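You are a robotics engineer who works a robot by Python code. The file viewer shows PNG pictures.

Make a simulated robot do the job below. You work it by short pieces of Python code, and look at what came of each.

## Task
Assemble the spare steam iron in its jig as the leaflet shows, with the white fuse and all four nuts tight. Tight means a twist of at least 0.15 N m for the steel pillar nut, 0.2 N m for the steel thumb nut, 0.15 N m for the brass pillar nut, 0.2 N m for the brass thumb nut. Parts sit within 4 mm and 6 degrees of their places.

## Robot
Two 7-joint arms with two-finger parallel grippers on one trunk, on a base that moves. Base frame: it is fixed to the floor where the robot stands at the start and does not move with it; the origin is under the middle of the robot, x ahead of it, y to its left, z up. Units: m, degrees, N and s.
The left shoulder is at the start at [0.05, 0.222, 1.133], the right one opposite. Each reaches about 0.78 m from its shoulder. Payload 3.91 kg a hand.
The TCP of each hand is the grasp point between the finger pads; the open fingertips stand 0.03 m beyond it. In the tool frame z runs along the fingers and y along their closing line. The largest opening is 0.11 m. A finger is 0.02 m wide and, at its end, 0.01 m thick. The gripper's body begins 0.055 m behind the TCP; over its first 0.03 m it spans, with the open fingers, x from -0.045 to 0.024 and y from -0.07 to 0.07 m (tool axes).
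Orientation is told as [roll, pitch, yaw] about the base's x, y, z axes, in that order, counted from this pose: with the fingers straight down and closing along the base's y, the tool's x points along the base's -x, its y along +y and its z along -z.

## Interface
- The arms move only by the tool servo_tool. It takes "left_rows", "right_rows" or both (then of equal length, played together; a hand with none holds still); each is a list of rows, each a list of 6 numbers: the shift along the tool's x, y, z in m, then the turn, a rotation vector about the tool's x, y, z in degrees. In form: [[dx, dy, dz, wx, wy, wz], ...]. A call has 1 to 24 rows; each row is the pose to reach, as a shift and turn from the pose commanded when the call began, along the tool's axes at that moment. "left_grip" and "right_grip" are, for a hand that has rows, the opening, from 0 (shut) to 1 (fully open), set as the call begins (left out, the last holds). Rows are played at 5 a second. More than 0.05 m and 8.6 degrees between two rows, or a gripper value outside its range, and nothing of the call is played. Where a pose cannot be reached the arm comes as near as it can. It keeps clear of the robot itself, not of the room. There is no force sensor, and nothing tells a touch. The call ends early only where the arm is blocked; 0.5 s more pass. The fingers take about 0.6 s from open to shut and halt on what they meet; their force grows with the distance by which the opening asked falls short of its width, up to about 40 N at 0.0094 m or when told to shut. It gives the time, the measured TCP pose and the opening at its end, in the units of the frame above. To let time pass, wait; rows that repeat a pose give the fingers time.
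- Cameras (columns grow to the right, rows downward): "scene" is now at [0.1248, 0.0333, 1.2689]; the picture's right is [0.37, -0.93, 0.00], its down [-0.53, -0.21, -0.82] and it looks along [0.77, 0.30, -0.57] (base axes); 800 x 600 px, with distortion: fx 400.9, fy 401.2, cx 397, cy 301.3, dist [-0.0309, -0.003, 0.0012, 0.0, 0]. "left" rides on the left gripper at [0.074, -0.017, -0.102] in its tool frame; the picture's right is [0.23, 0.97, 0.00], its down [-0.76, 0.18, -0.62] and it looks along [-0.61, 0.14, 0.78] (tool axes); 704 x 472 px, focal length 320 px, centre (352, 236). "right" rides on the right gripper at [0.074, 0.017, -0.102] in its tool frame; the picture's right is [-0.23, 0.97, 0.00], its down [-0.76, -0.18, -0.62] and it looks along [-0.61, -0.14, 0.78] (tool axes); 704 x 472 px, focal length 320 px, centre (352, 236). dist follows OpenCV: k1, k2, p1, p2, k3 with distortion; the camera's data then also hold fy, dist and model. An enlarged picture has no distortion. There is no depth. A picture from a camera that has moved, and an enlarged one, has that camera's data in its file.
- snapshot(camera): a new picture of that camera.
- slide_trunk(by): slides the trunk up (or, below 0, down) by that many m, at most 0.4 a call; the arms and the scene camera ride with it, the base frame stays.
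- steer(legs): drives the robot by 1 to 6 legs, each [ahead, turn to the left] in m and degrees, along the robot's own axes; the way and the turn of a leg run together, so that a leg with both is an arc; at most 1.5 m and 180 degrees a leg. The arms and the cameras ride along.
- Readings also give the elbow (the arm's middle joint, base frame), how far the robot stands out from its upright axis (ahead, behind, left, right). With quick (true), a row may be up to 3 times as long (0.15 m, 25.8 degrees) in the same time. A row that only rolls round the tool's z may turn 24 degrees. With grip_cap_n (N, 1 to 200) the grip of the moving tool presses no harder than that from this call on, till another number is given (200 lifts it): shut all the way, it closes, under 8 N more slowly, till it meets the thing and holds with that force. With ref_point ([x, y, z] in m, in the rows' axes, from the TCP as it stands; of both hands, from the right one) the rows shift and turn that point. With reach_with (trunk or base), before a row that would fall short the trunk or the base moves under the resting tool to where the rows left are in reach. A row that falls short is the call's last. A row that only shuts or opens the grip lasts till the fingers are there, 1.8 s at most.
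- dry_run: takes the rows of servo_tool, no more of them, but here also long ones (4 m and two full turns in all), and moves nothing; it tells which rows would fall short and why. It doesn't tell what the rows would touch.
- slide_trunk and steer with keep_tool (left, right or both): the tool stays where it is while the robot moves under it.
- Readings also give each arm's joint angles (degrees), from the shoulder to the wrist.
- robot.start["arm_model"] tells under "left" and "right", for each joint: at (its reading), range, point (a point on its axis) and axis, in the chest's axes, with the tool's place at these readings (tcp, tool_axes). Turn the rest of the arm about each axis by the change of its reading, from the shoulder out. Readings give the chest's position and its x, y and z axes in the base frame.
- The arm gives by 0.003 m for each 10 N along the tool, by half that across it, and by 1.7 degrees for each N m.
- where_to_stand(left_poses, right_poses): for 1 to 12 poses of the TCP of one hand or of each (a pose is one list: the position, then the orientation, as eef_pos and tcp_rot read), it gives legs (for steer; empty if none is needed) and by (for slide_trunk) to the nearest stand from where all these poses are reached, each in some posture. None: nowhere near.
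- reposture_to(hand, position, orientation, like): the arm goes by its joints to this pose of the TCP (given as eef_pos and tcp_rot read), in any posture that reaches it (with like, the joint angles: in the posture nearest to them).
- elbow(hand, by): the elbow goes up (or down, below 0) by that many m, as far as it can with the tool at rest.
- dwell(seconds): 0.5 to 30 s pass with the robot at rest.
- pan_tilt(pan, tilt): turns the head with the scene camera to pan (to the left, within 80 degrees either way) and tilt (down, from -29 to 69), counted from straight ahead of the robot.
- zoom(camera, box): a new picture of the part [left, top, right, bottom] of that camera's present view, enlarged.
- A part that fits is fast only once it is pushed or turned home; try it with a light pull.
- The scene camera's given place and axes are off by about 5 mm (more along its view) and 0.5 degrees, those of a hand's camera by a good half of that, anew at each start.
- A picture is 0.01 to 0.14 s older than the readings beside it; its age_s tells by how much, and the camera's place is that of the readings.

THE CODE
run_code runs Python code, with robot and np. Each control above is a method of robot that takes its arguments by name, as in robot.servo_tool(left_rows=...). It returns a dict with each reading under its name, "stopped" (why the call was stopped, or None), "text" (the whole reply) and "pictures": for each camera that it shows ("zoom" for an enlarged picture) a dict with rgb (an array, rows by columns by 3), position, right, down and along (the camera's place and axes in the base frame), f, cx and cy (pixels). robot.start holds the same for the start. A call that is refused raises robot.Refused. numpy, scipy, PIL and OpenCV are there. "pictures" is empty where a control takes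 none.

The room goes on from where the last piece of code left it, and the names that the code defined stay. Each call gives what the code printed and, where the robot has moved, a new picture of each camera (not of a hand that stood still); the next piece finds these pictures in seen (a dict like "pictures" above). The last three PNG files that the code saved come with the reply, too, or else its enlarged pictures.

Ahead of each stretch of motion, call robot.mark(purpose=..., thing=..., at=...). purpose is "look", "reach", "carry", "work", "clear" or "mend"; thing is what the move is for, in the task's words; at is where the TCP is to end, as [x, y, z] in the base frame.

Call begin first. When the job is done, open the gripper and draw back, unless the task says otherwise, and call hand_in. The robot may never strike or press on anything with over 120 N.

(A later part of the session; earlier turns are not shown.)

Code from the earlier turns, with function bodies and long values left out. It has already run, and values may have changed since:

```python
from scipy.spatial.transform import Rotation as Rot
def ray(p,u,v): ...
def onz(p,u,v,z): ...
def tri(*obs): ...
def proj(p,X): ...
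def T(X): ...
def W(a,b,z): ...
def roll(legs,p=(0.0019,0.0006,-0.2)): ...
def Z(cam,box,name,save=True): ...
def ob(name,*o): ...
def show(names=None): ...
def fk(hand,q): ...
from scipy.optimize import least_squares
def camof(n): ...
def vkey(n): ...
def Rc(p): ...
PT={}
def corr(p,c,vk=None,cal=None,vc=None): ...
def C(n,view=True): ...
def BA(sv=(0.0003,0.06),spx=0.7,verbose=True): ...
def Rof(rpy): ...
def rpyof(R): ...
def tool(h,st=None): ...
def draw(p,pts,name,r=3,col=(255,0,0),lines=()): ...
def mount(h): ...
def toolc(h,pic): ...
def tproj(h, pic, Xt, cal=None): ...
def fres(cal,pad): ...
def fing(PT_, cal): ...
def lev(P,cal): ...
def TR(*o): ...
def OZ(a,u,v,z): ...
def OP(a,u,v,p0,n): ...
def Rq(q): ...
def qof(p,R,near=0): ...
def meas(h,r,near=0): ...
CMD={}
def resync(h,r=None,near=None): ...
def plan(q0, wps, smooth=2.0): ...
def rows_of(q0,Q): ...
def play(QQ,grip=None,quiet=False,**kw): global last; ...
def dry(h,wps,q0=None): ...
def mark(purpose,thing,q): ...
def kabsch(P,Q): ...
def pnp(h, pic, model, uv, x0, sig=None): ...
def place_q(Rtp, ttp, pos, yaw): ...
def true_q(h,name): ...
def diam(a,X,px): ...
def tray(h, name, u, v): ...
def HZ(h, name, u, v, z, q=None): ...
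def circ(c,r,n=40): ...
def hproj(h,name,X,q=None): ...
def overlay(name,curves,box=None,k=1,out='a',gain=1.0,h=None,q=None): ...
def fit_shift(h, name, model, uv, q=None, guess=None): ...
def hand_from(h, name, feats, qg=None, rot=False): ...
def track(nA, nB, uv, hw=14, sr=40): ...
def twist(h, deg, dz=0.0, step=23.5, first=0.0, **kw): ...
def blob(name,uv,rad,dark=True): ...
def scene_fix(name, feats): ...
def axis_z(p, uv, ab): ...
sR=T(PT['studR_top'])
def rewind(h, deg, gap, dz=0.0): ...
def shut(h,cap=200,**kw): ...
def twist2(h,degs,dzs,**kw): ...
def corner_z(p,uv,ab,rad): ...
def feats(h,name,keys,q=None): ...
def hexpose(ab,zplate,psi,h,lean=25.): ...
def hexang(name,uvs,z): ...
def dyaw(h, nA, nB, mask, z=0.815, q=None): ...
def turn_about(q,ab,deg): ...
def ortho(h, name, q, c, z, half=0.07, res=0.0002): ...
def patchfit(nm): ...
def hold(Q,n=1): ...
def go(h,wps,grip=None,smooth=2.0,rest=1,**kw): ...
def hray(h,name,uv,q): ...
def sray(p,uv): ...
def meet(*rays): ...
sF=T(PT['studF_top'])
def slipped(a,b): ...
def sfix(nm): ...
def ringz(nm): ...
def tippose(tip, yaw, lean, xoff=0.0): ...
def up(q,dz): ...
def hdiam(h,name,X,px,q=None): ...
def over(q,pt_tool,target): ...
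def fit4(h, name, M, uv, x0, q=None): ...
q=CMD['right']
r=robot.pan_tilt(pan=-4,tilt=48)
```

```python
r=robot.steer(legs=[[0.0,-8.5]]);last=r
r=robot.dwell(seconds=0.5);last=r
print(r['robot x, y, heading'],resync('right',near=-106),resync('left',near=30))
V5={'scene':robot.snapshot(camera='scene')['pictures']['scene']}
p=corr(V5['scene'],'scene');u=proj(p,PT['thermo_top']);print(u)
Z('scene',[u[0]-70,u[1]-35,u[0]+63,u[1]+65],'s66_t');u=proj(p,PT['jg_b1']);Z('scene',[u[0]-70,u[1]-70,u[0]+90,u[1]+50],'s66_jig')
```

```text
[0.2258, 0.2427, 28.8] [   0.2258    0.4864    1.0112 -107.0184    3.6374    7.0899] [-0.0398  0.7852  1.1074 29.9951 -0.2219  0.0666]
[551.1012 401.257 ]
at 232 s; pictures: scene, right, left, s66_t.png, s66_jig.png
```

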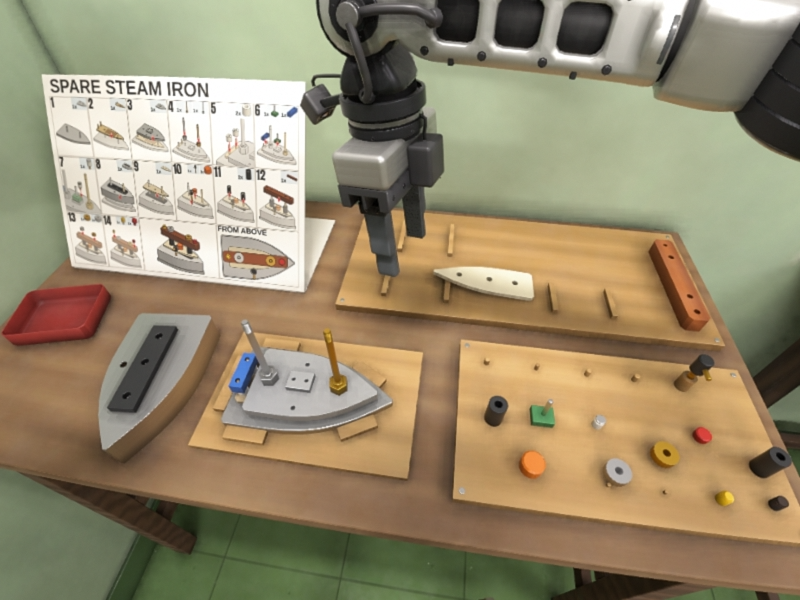

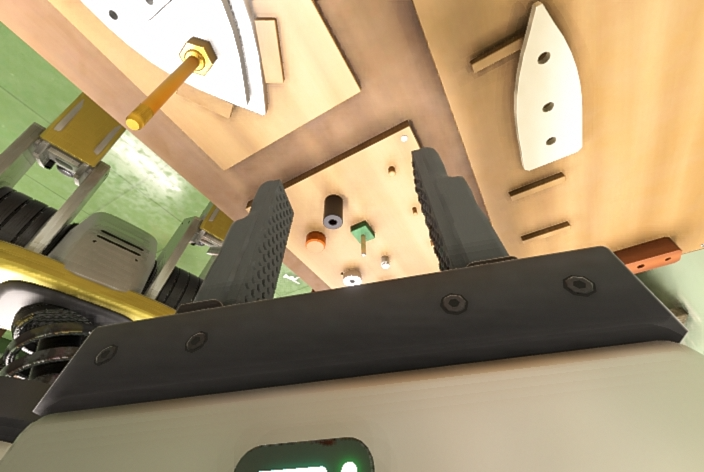

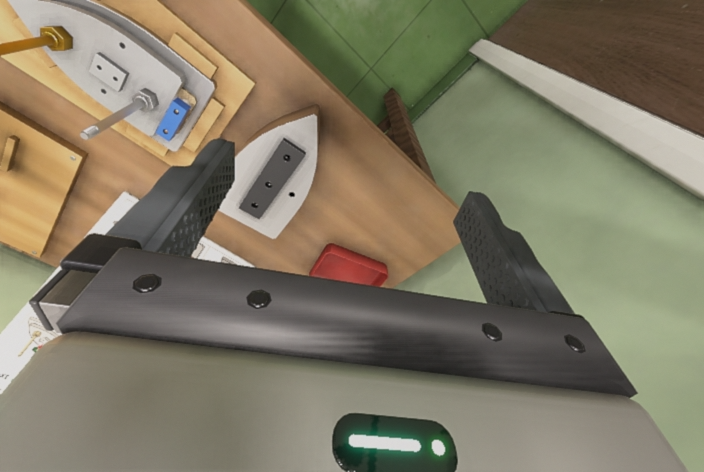

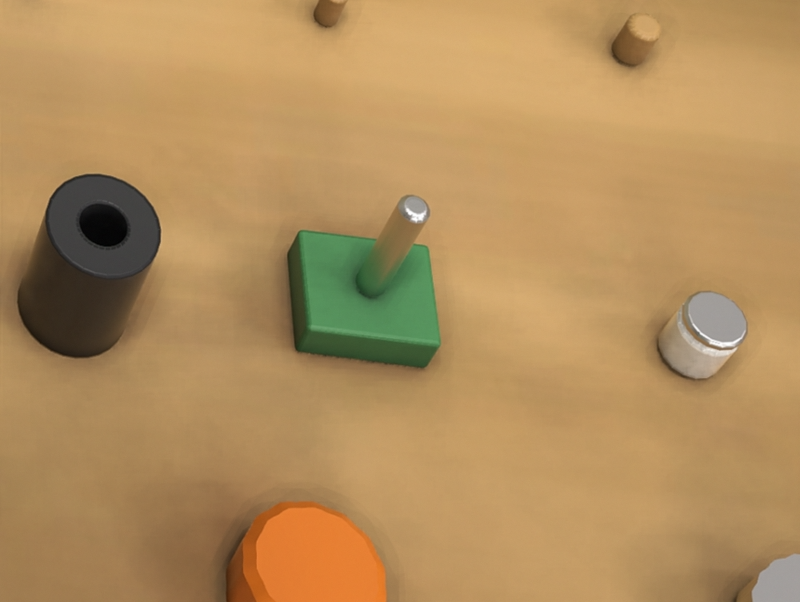

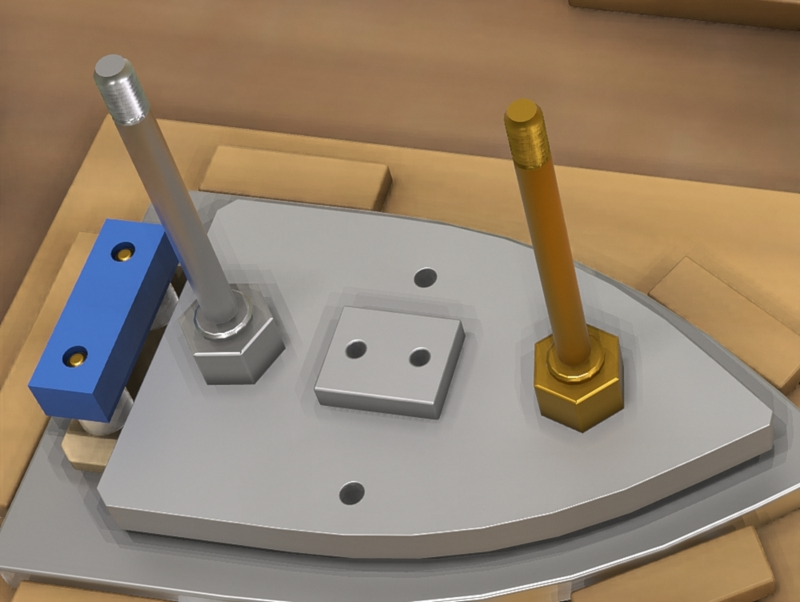

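```python
p,e=scene_fix('s66_t',[('thermo_top',(414,208)),('spA',(104,223.5)),('fuse_top',(717,318))]);print(e)
tt=T(PT['thermo_top']);print(tt,axis_z(p,(372,285),tt[:2]));zt=axis_z(p,(372,285),tt[:2])[0]
cs=np.array([T(onz(p,*u,zt-0.0003)) for u in[(300,231),(430,246),(440,345),(308,331)]]);print(cs,cs.mean(0),np.linalg.norm(cs-np.roll(cs,1,0),axis=1))
yT=np.degrees(np.arctan2(*((cs[1]+cs[2])-(cs[0]+cs[3]))[[1,0]]));print('long axis',yT)
print('spindle d',diam('s66_t',tt,34),'fuse',T(PT['fuse_top']),diam('s66_t',T(PT['fuse_top']),66),diam('s66_t',T(PT['fuse_top'])-[0,0,.012],68))
pj,e=scene_fix('s66_jig',[('jg_hFar',(425.5,277)),('jg_b1',(356,349)),('jg_b2',(420,357)),('jg_hNear',(352,493))]);print(e)
pilS=axis_z(pj,(112,64),sR[:2]);pilB=axis_z(pj,(522,110),sF[:2]);print(pilS,pilB)
Z('left',[60,20,200,150],'l66_jig')
```

```text
1.2298082232294973
[0.1399 0.3042 0.8575] (np.float64(0.8259837018961071), array([-0.0002, -0.0003]))
[[0.1498 0.317  0.8257]
 [0.1501 0.2914 0.8257]
 [0.1288 0.2919 0.8257]
 [0.1281 0.3172 0.8257]] [0.1392 0.3044 0.8257] [0.0217 0.0257 0.0213 0.0253]
long axis -88.9185213053715
spindle d 0.006437099801490407 fuse [0.1398 0.2395 0.8303] 0.012883794352848919 0.013531304115415045
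0.4944333559319034
(np.float64(0.9474856047685603), array([-0.,  0.])) (np.float64(0.9478930823417275), array([-0.    ,  0.0001]))
at 232 s; pictures: l66_jig.png
```

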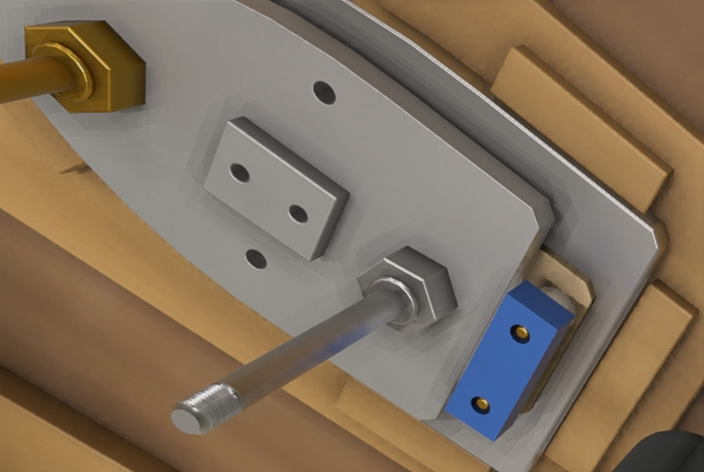

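```python
qg=np.array([tt[0],tt[1],tt[2]-0.018+0.03,-179,0,0]);q=CMD['right']
wp=[([0.17,0.36,0.975,-160,0,0],0.045),(up(qg,0.05),0.04),(up(qg,0.023),0.02)]
dry('right',wp+[(qg,.02),(up(qg,.12),.04),([0.135,0.596,1.02,-180,0,0],.04),([0.135,0.596,0.9,-180,0,0],.04)])
mark('reach','thermostat',qg)
r=go('right',wp,grip=0.022)
Z('right',[270,80,430,220],'r67_t');u=proj(C('s66_t'),PT['thermo_top']);Z('scene',[481,366,614,466],'s67_t')
```

```text
27 rows; every row is in reach
t=235.9 right cmd [   0.1399    0.3042    0.8925 -179.        0.        0.    ] err mm [ 2.1  1.7 -1.4] deg [ 0.1 -0.1 -0.2] gap 0.0223 j [89.2, 55.1, -105.4, 129.1, -100.7, 77.8, 86.0]
at 236 s; pictures: scene, right, r67_t.png, s67_t.png
```

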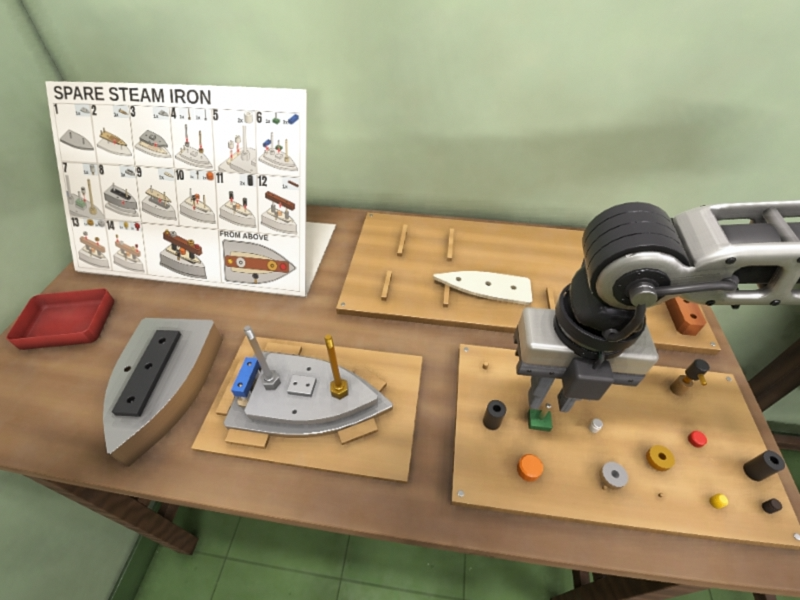

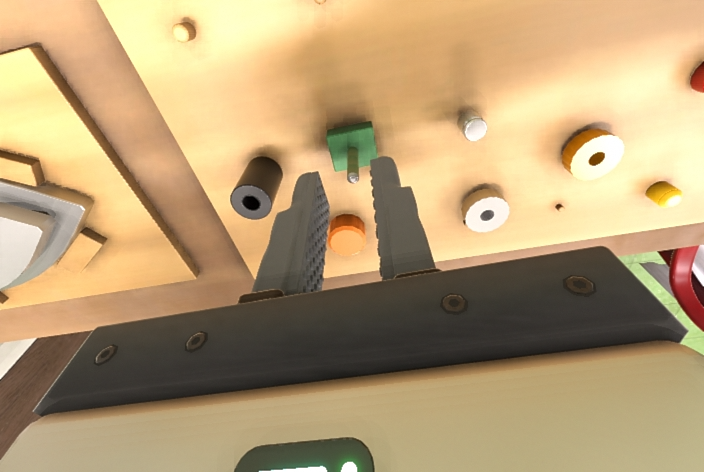

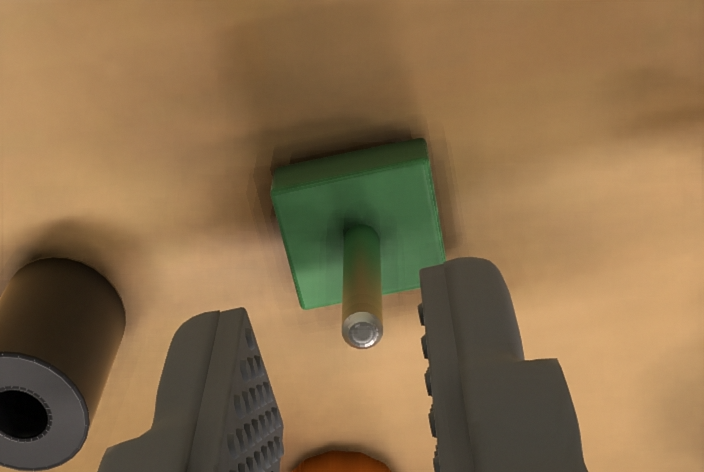

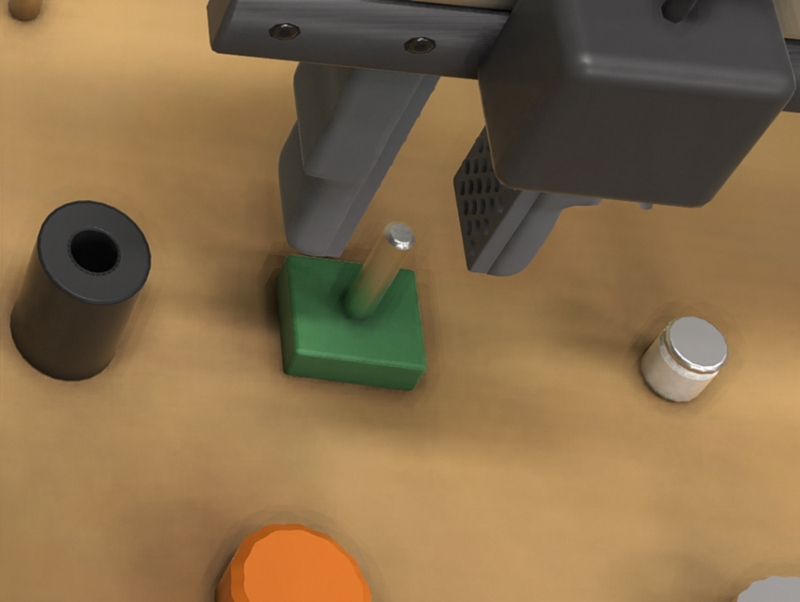

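```python
Z('right',[440,90,660,200],'r67_f')
TM=np.array([[-.013,.011,0],[.013,.011,0],[.013,-.011,0],[-.013,-.011,0],[0,0,0.0317]])  # x toward -b, y toward +a
qt,e=hand_from('right','r67_t',[('thermo_top',(362,333)),('spA',(19,415)),(cs[0],(273,196)),(cs[1],(428,159)),(cs[3],(302,308))]);print(qt,e,qt-CMD['right'])
```

```text
[   0.1397    0.3065    0.8929 -179.0579    0.        0.    ] 6.794296971733274 [-0.0002  0.0023  0.0004 -0.0579  0.      0.    ]
at 236 s; pictures: r67_f.png
```

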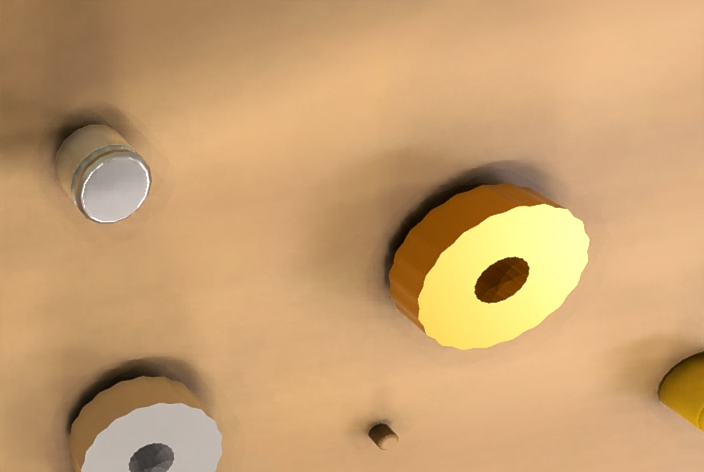

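```python
def hand_from2(h,fs,qg=None):
    qg=(CMD[h] if qg is None else qg).copy()
    def res(x):
        q=qg.copy();q[:4]+=x*[1,1,1,100];return np.concatenate([hproj(h,n,T(PT[k]) if isinstance(k,str) else k,q)-u for n,k,u in fs])
    s=least_squares(res,np.zeros(4),x_scale=1e-3);q=qg.copy();q[:4]+=s.x*[1,1,1,100];return q,s.fun.round(1)
qt,e=hand_from2('right',[('r67_t','thermo_top',(362,333)),('r67_t','spA',(19,415)),('r67_f','fuse_top',(115,187)),('r67_f','nutB',(502,280))]);print(qt,e,qt-CMD['right'])
p,e=scene_fix('s67_t',[('thermo_top',(401,235)),('spA',(94.5,251.5)),('fuse_top',(697,343))]);print(e)
for s_,h_ in(((401,235),(362,333)),((288,256),(273,196)),((415,270),(428,159)),((296,355),(302,308))): print(meet(sray(p,s_),hray('right','r67_t',h_,qt)))
```

```text
[   0.14      0.3065    0.8926 -178.6982    0.        0.    ] [ 1.1 -1.3 -0.9 -0.3 -1.   3.5  0.7 -1.8] [0.0001 0.0023 0.0001 0.3018 0.     0.    ]
0.5272355761173912
(array([0.1398, 0.3043, 0.8577]), 0.0001)
(array([0.1499, 0.3169, 0.8256]), 0.0002)
(array([0.1506, 0.2915, 0.8254]), 0.0)
(array([0.129 , 0.3169, 0.8243]), 0.0001)
at 236 s; pictures: none, as the robot has not moved
```

```python
CMD['right']=CMD['right']+[0.0003,0.0020,-0.0002,0.2,0,0]
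qg=np.array([0.1400,0.3041,0.8577-0.019+0.03,-178.8,0,0])
r=go('right',[(qg,0.01)],smooth=1.0,rest=0,quiet=True)
r=play({'right':np.array([qg]*2)},grip={'right':0},grip_cap_n=35)
Z('right',[270,80,430,220],'r68_t');Z('scene',[481,366,614,466],'s68_t')
```

```text
t=238.2 right cmd [   0.14      0.3041    0.8687 -178.8       0.        0.    ] err mm [ 0.8 -0.5  0.3] deg [ 0.  -0.1 -0.2] gap 0.0046 j [86.0, 55.0, -107.0, 127.8, -104.6, 75.4, 85.8]
at 238 s; pictures: scene, right, r68_t.png, s68_t.png
```

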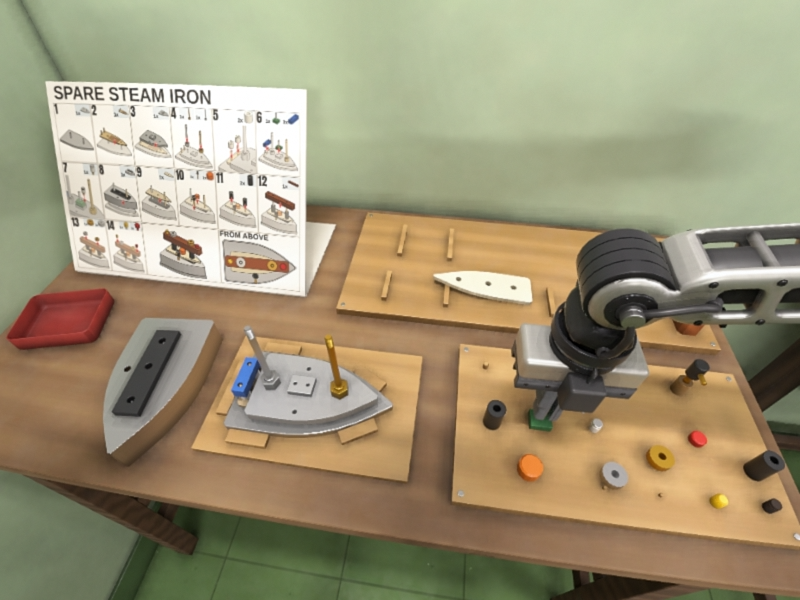

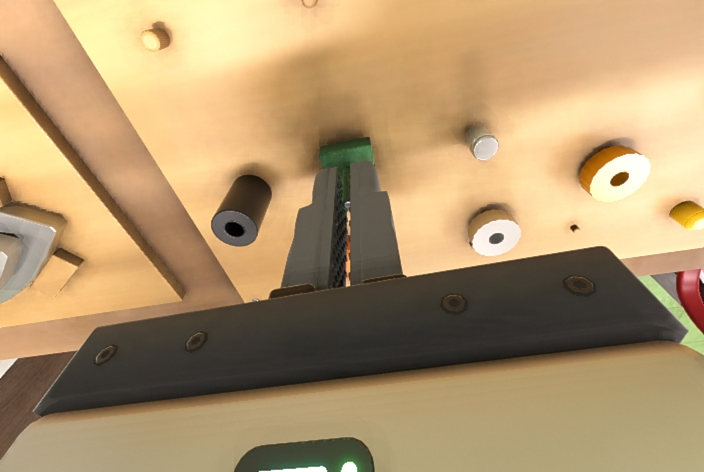

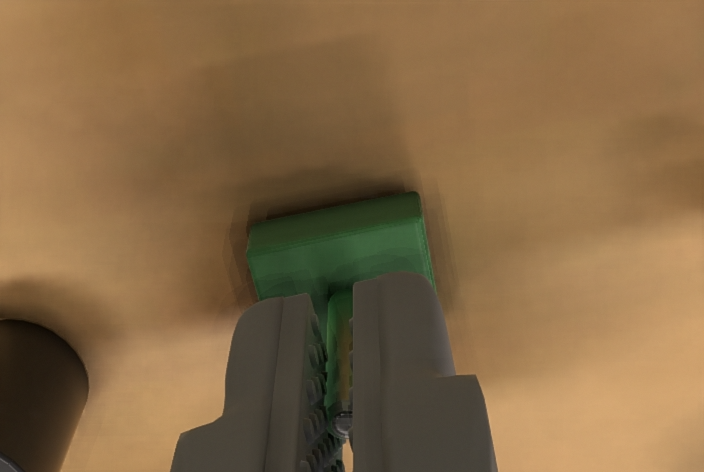

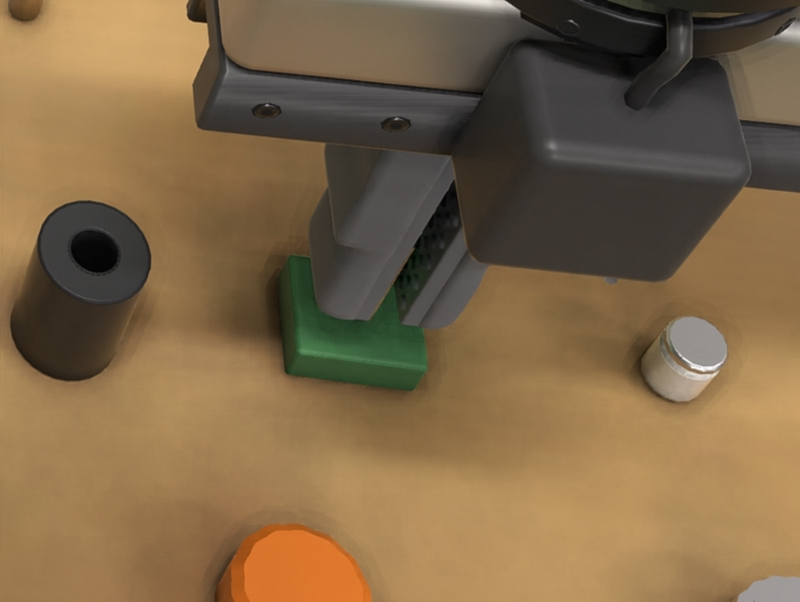

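```python
q=CMD['right'];b1,b2=T(PT['jg_b1']),T(PT['jg_b2']);cB=(b1+b2)/2;yB=np.degrees(np.arctan2(*(b2-b1)[[1,0]]));print(cB,yB)
cs2=[HZ('right','r68_t',*u,0.8256) for u in[(248,255),(422,217)]];print(cs2,np.degrees(np.arctan2(*(cs2[1]-cs2[0])[[1,0]])))
qp=np.array([cB[0],cB[1],cB[2]+0.012+0.0549,q[3]+(yB+88.6),0,0])
wp=[(up(q,0.025),0.012),([0.17,0.36,0.935,-179,0,0],0.035),([0.195,0.56,0.935,-180,0,0],0.045),([0.175,0.596,0.93,qp[3],0,0],0.03),(up(qp,0.012),0.025),(qp,0.01)]
mark('carry','thermostat',up(qp,-0.012))
r=go('right',wp)
Z('right',[250,50,450,220],'r69_t');Z('scene',[250,335,350,410],'s69_t');Z('left',[60,20,160,120],'l69_t')
```

```text
[0.1346 0.5965 0.8447] -89.97399401996412
[array([0.151 , 0.3162, 0.8256]), array([0.1515, 0.291 , 0.8256])] -88.85293854672649
t=241.6 right cmd [   0.1346    0.5965    0.9116 -180.174     0.        0.    ] err mm [ 1.1 -1.4 -0.4] deg [-0.23 -0.1  -0.3 ] gap 0.0046 j [87.3, -2.4, -97.0, 84.1, -92.0, 82.6, 99.2]
at 242 s; pictures: scene, right, r69_t.png, s69_t.png, l69_t.png
```

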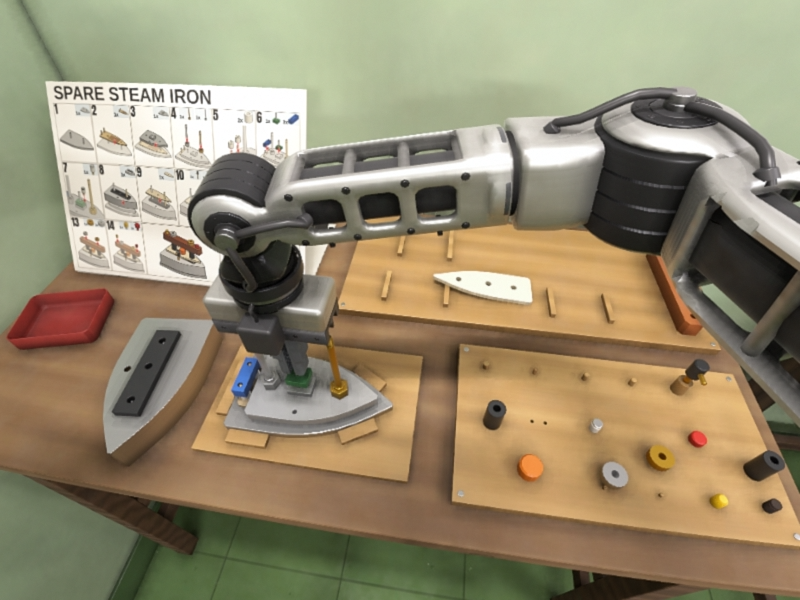

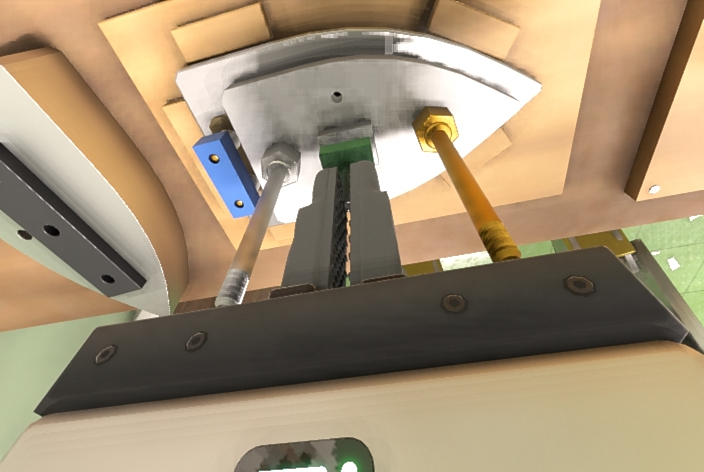

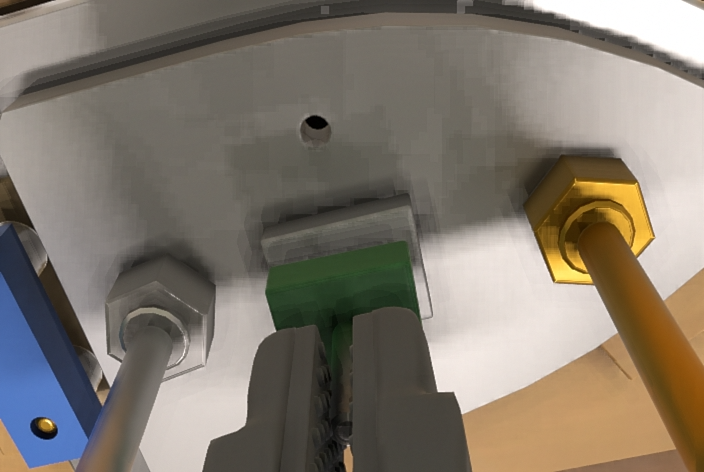

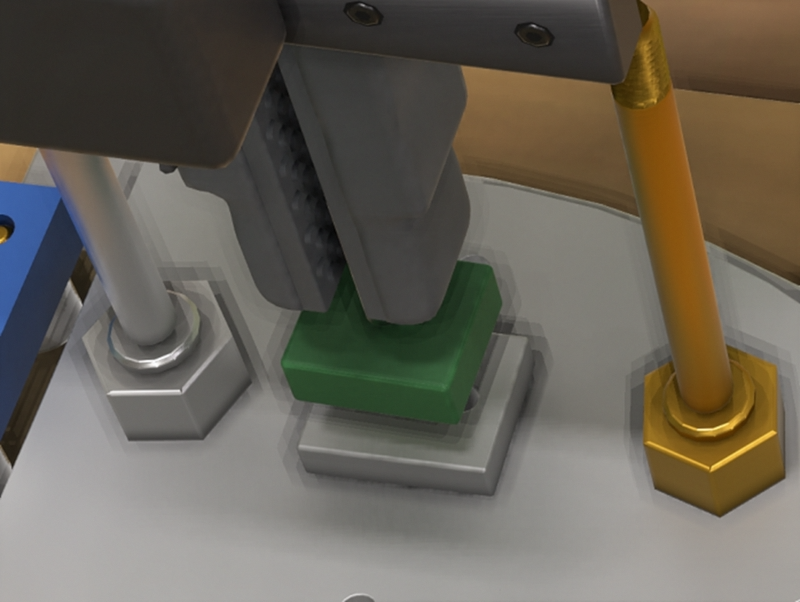

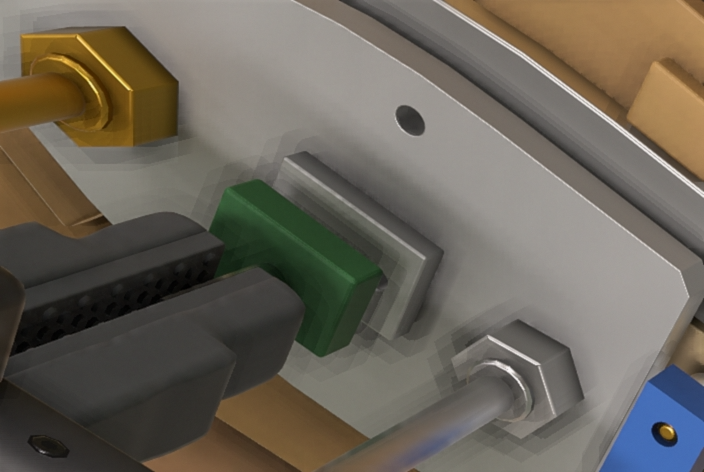

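```python
bc=np.array([T(onz(pj,*u,0.8443)) for u in[(346,307),(464,320),(436,403),(314,388)]]);print(bc,bc.mean(0))  # far-left, far-right, near-right, near-left
def viewfix(name,fs):
    # picture with its camera shifted so that the given table points match
    p=C(name);X=[W(*(T(PT[k]) if isinstance(k,str) else k)) for k,_ in fs]
    def mk(x): q=dict(p);q['position']=p['position']+x[0]*p['right']+x[1]*p['down']+x[2]*p['along'];return q
    s=least_squares(lambda x:np.r_[np.concatenate([proj(mk(x),P)-u for P,(_,u) in zip(X,fs)]),x[2]/0.0015],np.zeros(3),x_scale=1e-3);return mk(s.x),round(float(np.abs(s.fun).max()),1)
def fitpart(views,x0):
    # views: (picture, model points, pixels); upright part, returns a, b, z, yaw
    def res(x):
        R=Rot.from_euler('z',x[3]*100,degrees=True).as_matrix();return np.concatenate([proj(p,W(*(R@np.array(m)+x[:3])))-u for p,M,U in views for m,u in zip(M,U)])
    s=least_squares(res,np.array([*x0[:3],x0[3]/100]),x_scale=1e-3);return s.x*[1,1,1,100],s.fun.round(1)
ps,e1=viewfix('s69_t',[(bc[3],(298,446)),(bc[2],(488,468)),(bc[1],(533,340))])
pl,e2=viewfix('l69_t',[(bc[2],(284,158)),(bc[3],(424,260)),(bc[0],(394,338)),('jg_hNear',(410,120.5))])
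pr,e3=viewfix('r69_t',[(bc[0],(262,243)),(bc[1],(411,207)),(bc[2],(432,316)),('jg_hFar',(315,131))]);print(e1,e2,e3)
a_,b_=0.0107,0.0127
FL,FR,NR,NL=[a_,b_,0],[a_,-b_,0],[-a_,-b_,0],[-a_,b_,0];dn=lambda m:np.array(m)-[0,0,.0114]
x,e=fitpart([(ps,[NL,NR,FR,dn(NL),dn(NR)],[(282,362),(446,386),(494,266),(295,399),(458,423)]),(pl,[NR,NL,FL,dn(NR),dn(NL)],[(224,189),(351,283),(320,356),(260,181),(381,272)]),(pr,[FL,FR,dn(FL),dn(FR)],[(266,293),(410,263),(268,268),(406,241)])],[*cB[:2],0.868,0])
print(x,e,'offset',(x[:2]-bc.mean(0)[:2])*1000)
```

```text
[[0.1459 0.6108 0.8443]
 [0.1464 0.581  0.8443]
 [0.1232 0.5812 0.8443]
 [0.1231 0.6113 0.8443]] [0.1346 0.5961 0.8443]
1.7 3.7 1.4
[ 0.1346  0.5961  0.8679 -2.024 ] [-1.1 -2.6  0.5  0.1 -1.  -3.3  2.   0.3  1.7  2.7 -0.4 -1.2  2.7 -0.  -2.7  2.7 -0.9 -3.8  3.5 -1.9 -1.9  0.  -1.8  2.4  1.4 -1.3 -0.4 -0.9] offset [-0.078  -0.0225]
at 242 s; pictures: none, as the robot has not moved
```

```python
q=CMD['right']+[0,0,0,1.7,0,0]
r=go('right',[(up(q,-0.002),0.002),(up(q,-0.0115),0.003)],smooth=1.0)
Z('right',[250,50,450,220],'r70_t');Z('scene',[250,335,350,410],'s70_t');Z('left',[60,20,160,120],'l70_t')
```

```text
t=243.0 right cmd [   0.1346    0.5965    0.9001 -178.474     0.        0.    ] err mm [ 1.7 -0.5  0.8] deg [-0.23  0.2  -0.2 ] gap 0.0046 j [86.2, -2.6, -97.8, 83.3, -92.6, 81.8, 96.8]
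at 243 s; pictures: scene, right, r70_t.png, s70_t.png, l70_t.png
```

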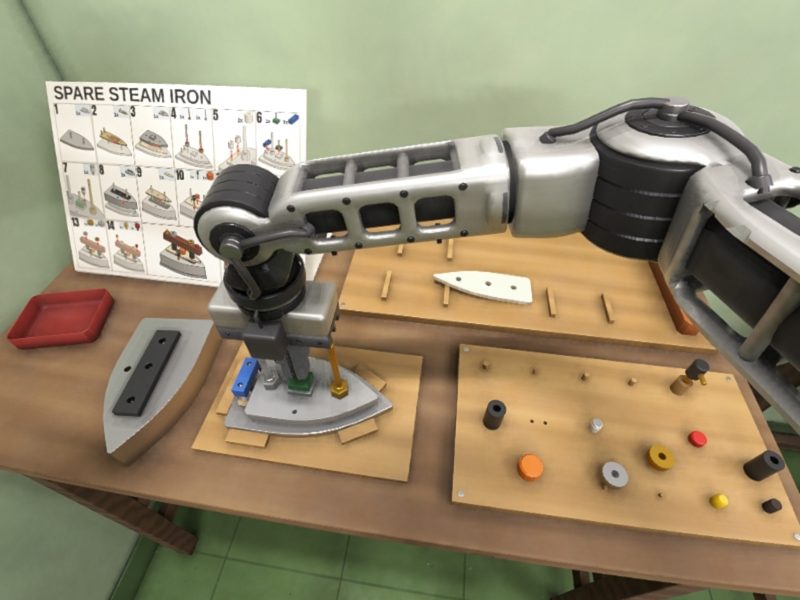

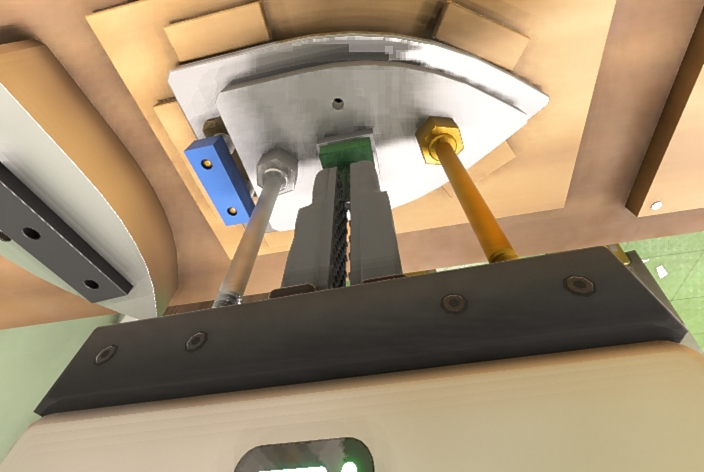

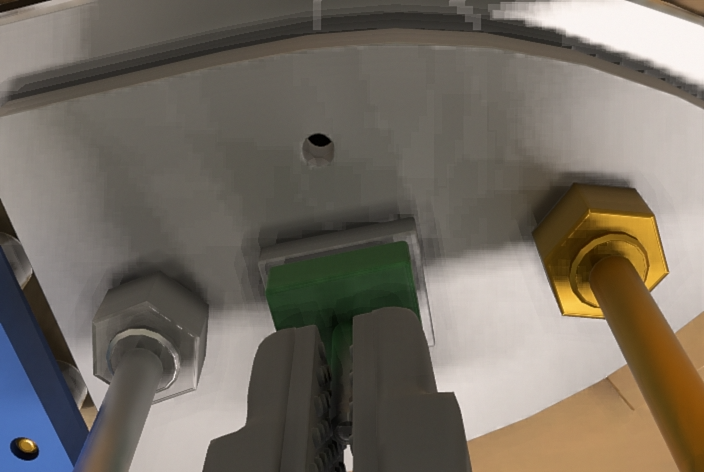

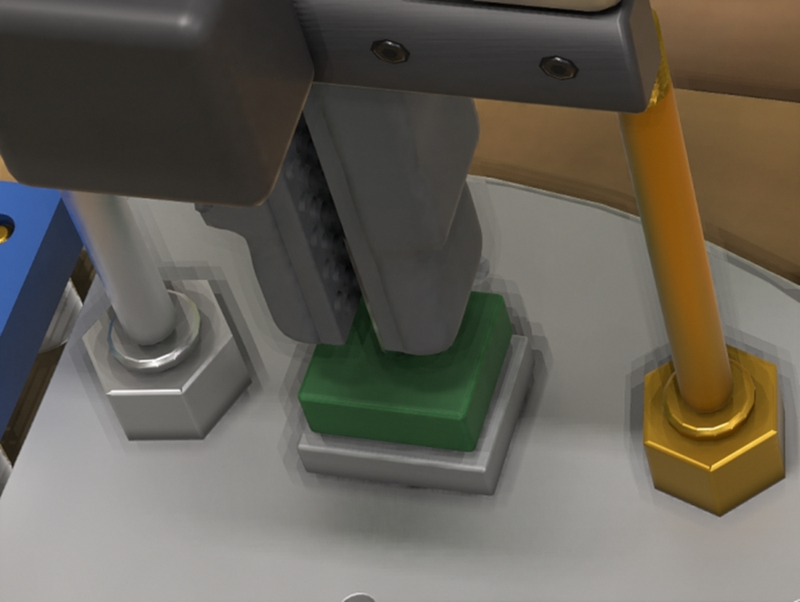

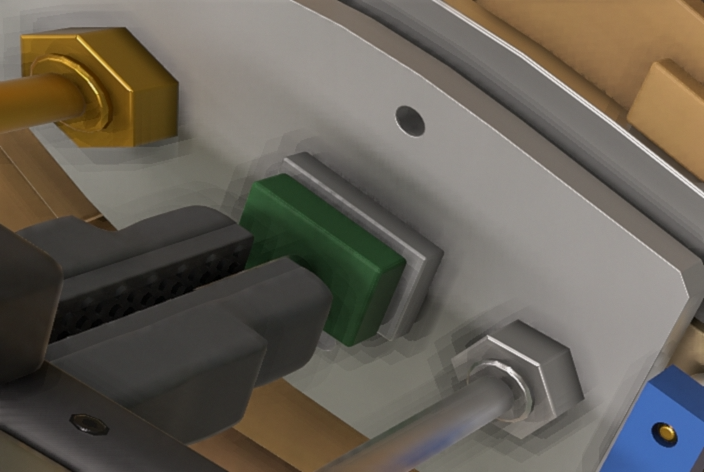

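```python
sU=[(299,395),(463,416),(505,295),(311,431),(475,451)];lU=[(253,183),(381,271),(350,344),(286,174),(407,258)]
def thermo(s,l):
    ps,_=viewfix(s,[(X,track('s69_t',s,u,14,12)[0]) for X,u in[(bc[3],(298,446)),(bc[2],(488,468))]]);pl,_=viewfix(l,[(X,track('l69_t',l,u,12,12)[0]) for X,u in[(bc[3],(424,260)),('jg_hNear',(410,120.5))]])
    return fitpart([(ps,[NL,NR,FR,dn(NL),dn(NR)],[track('s70_t',s,u,12,20)[0] for u in sU]),(pl,[NR,NL,FL,dn(NR),dn(NL)],[track('l70_t',l,u,10,20)[0] for u in lU])],[*cB[:2],0.857,0])[0]
print(thermo('s70_t','l70_t'))
q=CMD['right'];mark('work','thermostat',up(q,-0.001))
r=go('right',[(up(q,-0.004),0.002)],smooth=0.5)
Z('scene',[250,335,350,410],'s71_t');Z('left',[60,20,160,120],'l71_t');print(thermo('s71_t','l71_t'))
```

```text
[0.1355 0.5964 0.8567 0.1972]
t=243.9 right cmd [   0.1346    0.5965    0.8961 -178.474     0.        0.    ] err mm [ 0.5 -1.5  4.6] deg [-0.03  0.11 -0.2 ] gap 0.0046 j [86.1, -2.8, -97.9, 83.2, -92.9, 81.7, 97.0]
[ 0.1348  0.5963  0.855  -1.1035]
at 244 s; pictures: scene, s71_t.png, l71_t.png
```

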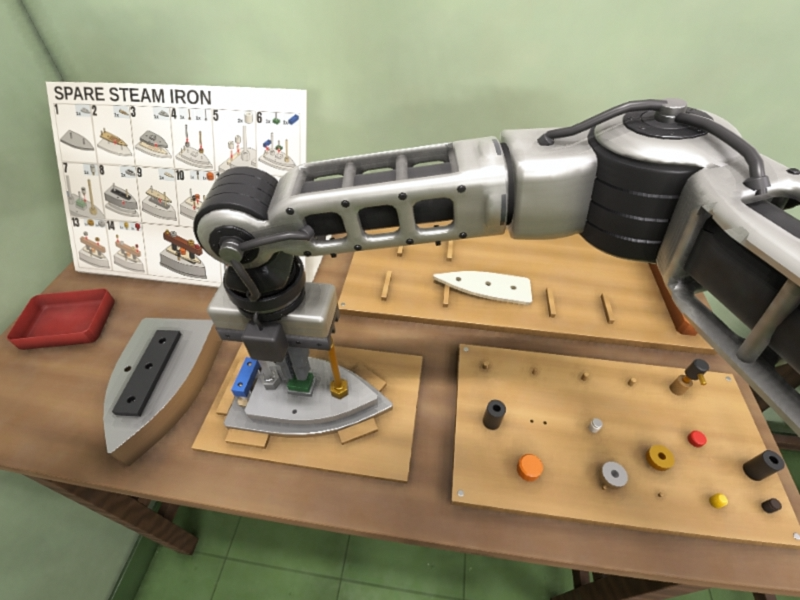

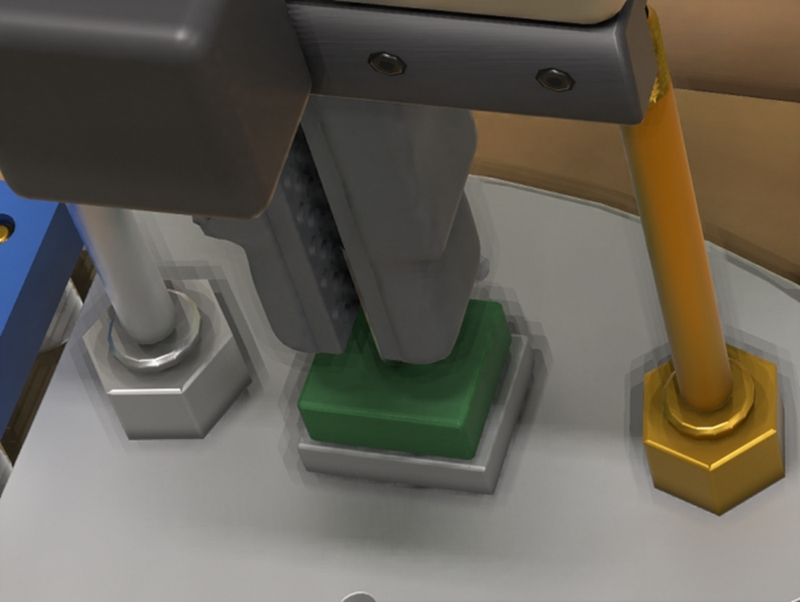

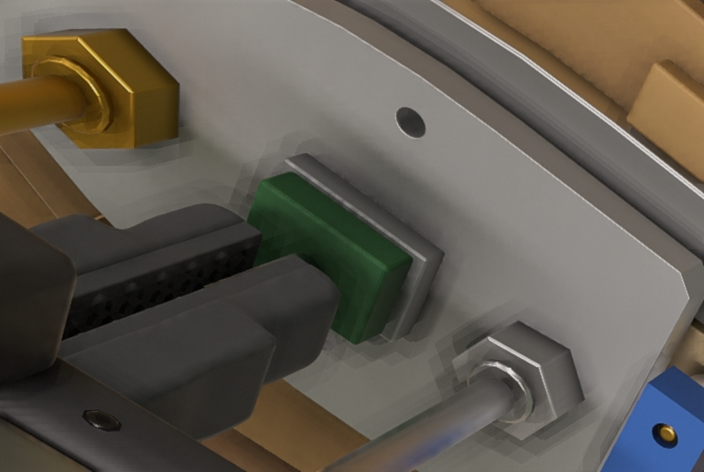

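```python
print(CMD)
print({k:np.round(T(v),4).tolist() for k,v in PT.items()})
Z('scene',[0,0,800,600],'s_all')
Z('scene',[250,335,350,410],'s_j0')
Z('left',[60,20,160,120],'l_j0')
```

```text
{'right': array([   0.1346,    0.5965,    0.8961, -178.474 ,    0.    ,    0.    ]), 'left': array([-0.0398,  0.7852,  1.1074, 29.9951, -0.2219,  0.0666])}
{'studR_top': [0.1354, 0.636, 0.8486], 'studF_top': [0.1353, 0.5492, 0.8487], 'jig_BL': [0.2213, 0.7146, 0.8066], 'sh_hR': [0.1686, 0.7988, 0.849], 'sh_hM': [0.1286, 0.795, 0.8491], 'sh_hF': [0.0816, 0.7904, 0.849], 'sh_hS': [0.126, 0.829, 0.8384], 'sh_tip': [0.0209, 0.7846, 0.8398], 'pilS_top': [0.2101, 0.3692, 0.9248], 'pilB_top': [0.2098, 0.3043, 0.9252], 'scr1': [0.236, 0.395, 0.8151], 'beadA': [0.2157, 0.2679, 0.8263], 'peg1': [0.2096, 0.2394, 0.825], 'spA': [0.1324, 0.3612, 0.8496], 'thermo_top': [0.1399, 0.3042, 0.8575], 'fuse_top': [0.1398, 0.2395, 0.8303], 'blueF': [0.1939, 0.1902, 0.8281], 'blueN': [0.1644, 0.1848, 0.8281], 'valve_top': [0.2078, 0.1208, 0.875], 'valve_tip': [0.1889, 0.1179, 0.8636], 'beadB': [0.1933, 0.0633, 0.8263], 'scr2': [0.2357, 0.0427, 0.8151], 'red': [0.1395, 0.1197, 0.8244], 'nutB': [0.1092, 0.172, 0.8278], 'spB': [0.1095, 0.0626, 0.8497], 'yellow': [0.0698, 0.1206, 0.8285], 'blackfuse': [0.0697, 0.0642, 0.8301], 'el_hR': [0.3957, 0.2092, 0.8237], 'el_hF': [0.4377, 0.1904, 0.8209], 'el_pinL': [0.3685, 0.2325, 0.8463], 'el_pinR': [0.3634, 0.2033, 0.8505], 'el_tip': [0.4775, 0.1853, 0.82], 'scr3': [0.2937, 0.0427, 0.8151], 'h_1': [0.3221, 0.0731, 0.8383], 'h_4': [0.4691, 0.0743, 0.8383], 'g_hR': [0.4549, 0.5255, 0.8352], 'g_hF': [0.4546, 0.4387, 0.8352], 'g_hNear': [0.4219, 0.4856, 0.8351], 'g_hFar': [0.4816, 0.4856, 0.8351], 'g_b1': [0.4548, 0.4936, 0.8431], 'g_b2': [0.4548, 0.4776, 0.8431], 'c_hF':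 [0.3596, 0.412, 0.8288], 'c_hM': [0.3592, 0.3651, 0.8257], 'c_hR': [0.3592, 0.3251, 0.8225], 'old_el_hR': [0.3494, 0.2034, 0.8255], 'old_el_hF': [0.4358, 0.1925, 0.8239], 'old_el_pinL': [0.321, 0.2269, 0.846], 'old_el_pinR': [0.3177, 0.1977, 0.8524], 'old_el_tip': [0.4755, 0.1875, 0.8231], 'el_s1': [0.4054, 0.1881, 0.826], 'el_s8': [0.4644, 0.1775, 0.8244], 'h_2': [0.3523, 0.073, 0.8381], 'el_s1L': [0.4122, 0.2257, 0.8207], 'el_s8L': [0.4716, 0.2149, 0.819], 'f5R': [0.401, 0.1692, 0.8255], 'f5L': [0.4132, 0.242, 0.8195], 'scr5': [0.294, 0.5849, 0.8151], 'e7_pinR': [0.1702, 0.6611, 0.894], 'e7_s8': [0.1652, 0.5561, 0.8693], 'e7_s8L': [0.204, 0.5561, 0.8699], 'jg_hNear': [0.1017, 0.5965, 0.8366], 'jg_b2': [0.1346, 0.5885, 0.8447], 'pinN': [0.1202, 0.6681, 0.849], 'jg_hFar': [0.1616, 0.5965, 0.8367], 'jg_b1': [0.1346, 0.6045, 0.8447], 'pinF': [0.1502, 0.6684, 0.849]}
at 244 s; pictures: s_all.png, s_j0.png, l_j0.png
```

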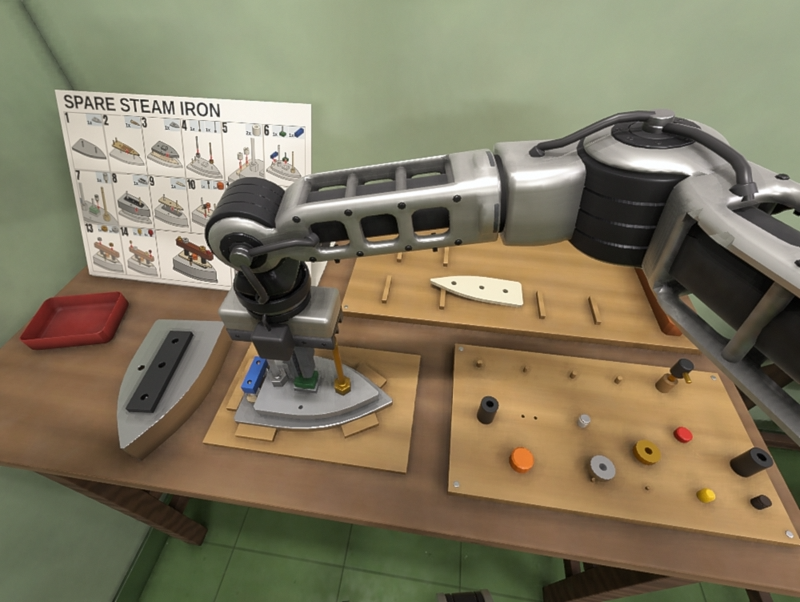

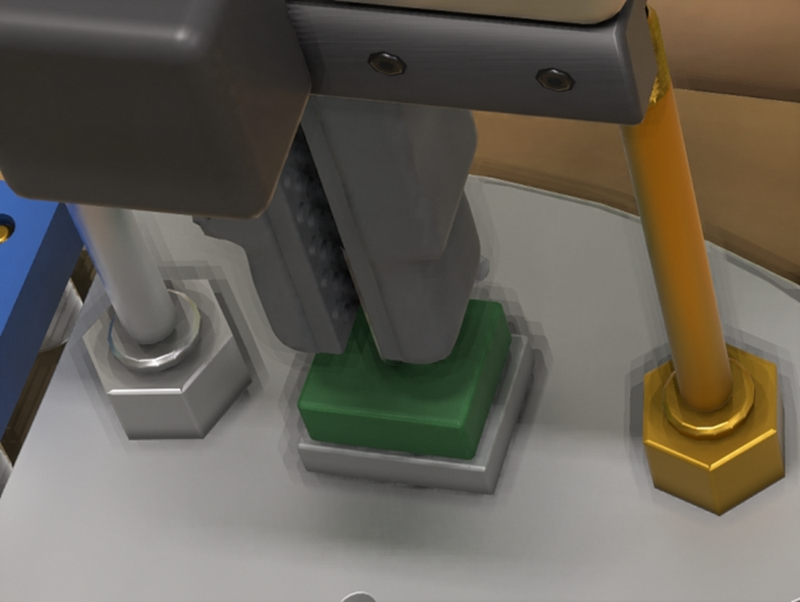

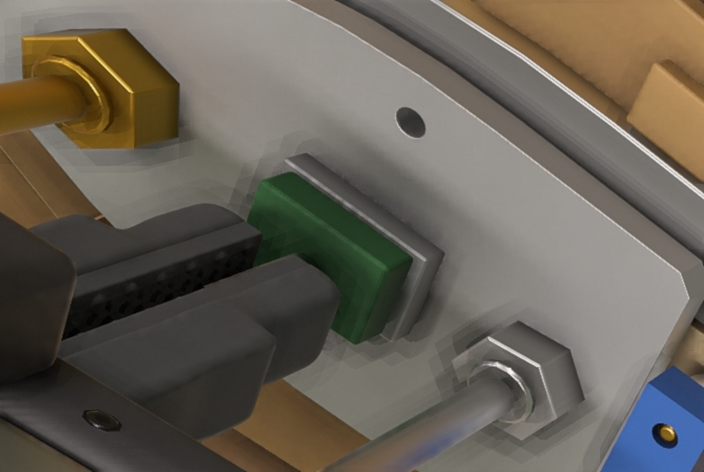

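```python
for uv in [(300,445),(490,468),(527,338)]:
    print('boss',np.round(OZ('s_j0',*uv,0.8447),4))
for uv in [(302,403),(470,422),(505,305)]:
    print('th',np.round(OZ('s_j0',*uv,0.855),4))
print(np.round(tippose([0.1616,0.5965,0.843],-180,20),4))
Z('scene',[555,395,615,440],'s_fu')
Z('scene',[70,170,150,230],'s_l7')
print(np.round(Rq([0,0,0,-180,20,0]),3))
```

```text
boss [0.123  0.6098 0.8447]
boss [0.1232 0.5801 0.8447]
boss [0.1459 0.5808 0.8447]
th [0.1245 0.6078 0.855 ]
th [0.1249 0.5819 0.855 ]
th [0.1452 0.5825 0.855 ]
[   0.1719    0.5965    0.8712 -180.       20.        0.    ]
[[ 0.94   0.    -0.342]
 [ 0.    -1.     0.   ]
 [-0.342 -0.    -0.94 ]]
at 244 s; pictures: s_fu.png, s_l7.png
```

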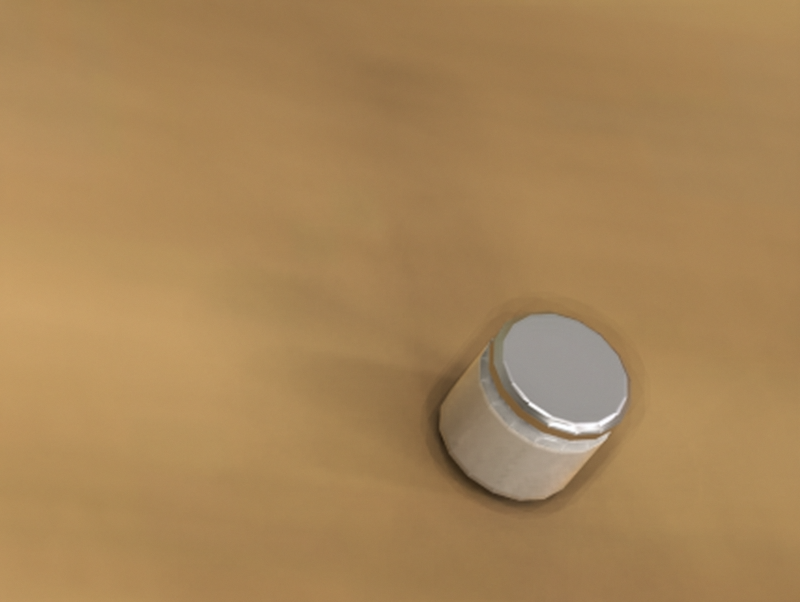

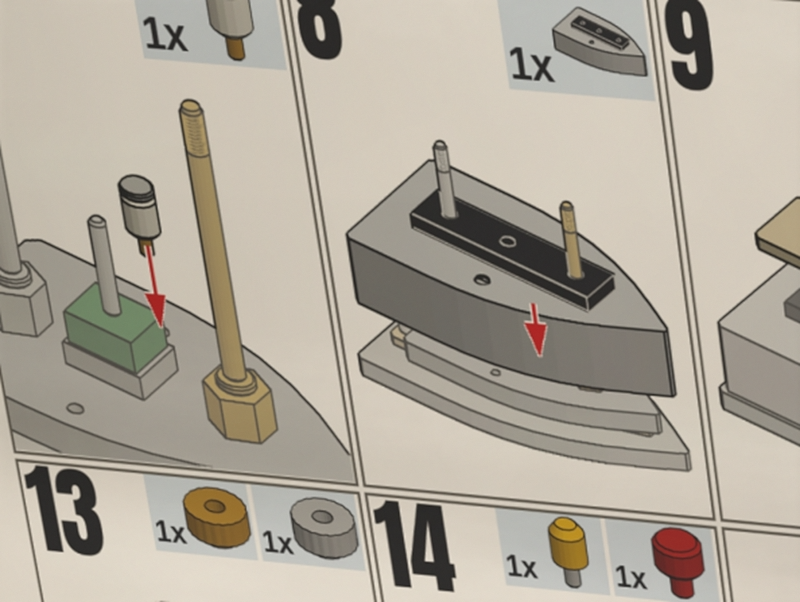

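```python
print('fuse',np.round(OZ('s_fu',562,368,0.8303),4))
q=up(CMD['right'],0.0065)
mark('work','green thermostat (light pull)',q)
r=go('right',[(q,0.003)],grip_cap_n=2.0,rest=1)
Z('scene',[250,335,350,410],'s_j1')
Z('left',[60,20,160,120],'l_j1')
for uv in [(302,403),(470,422),(505,305),(300,445),(490,468)]:
    print(uv,track('s_j0','s_j1',uv))
```

```text
fuse [0.1402 0.2396 0.8303]
t=245.7 right cmd [   0.1346    0.5965    0.9026 -178.474     0.        0.    ] err mm [ 2.6 -0.7  1. ] deg [-0.03  0.2  -0.09] gap 0.0057 j [86.4, -2.8, -97.7, 83.1, -92.5, 82.0, 96.7]
(302, 403) (array([301.7822, 404.6512]), 0.9683550000190735)
(470, 422) (array([469.8075, 422.7965]), 0.9867545366287231)
(505, 305) (array([504.6966, 306.2959]), 0.9957391619682312)
(300, 445) (array([299.9022, 446.6303]), 0.9804229736328125)
(490, 468) (array([489.8973, 469.1917]), 0.9917505979537964)
at 246 s; pictures: scene, s_j1.png, l_j1.png
```

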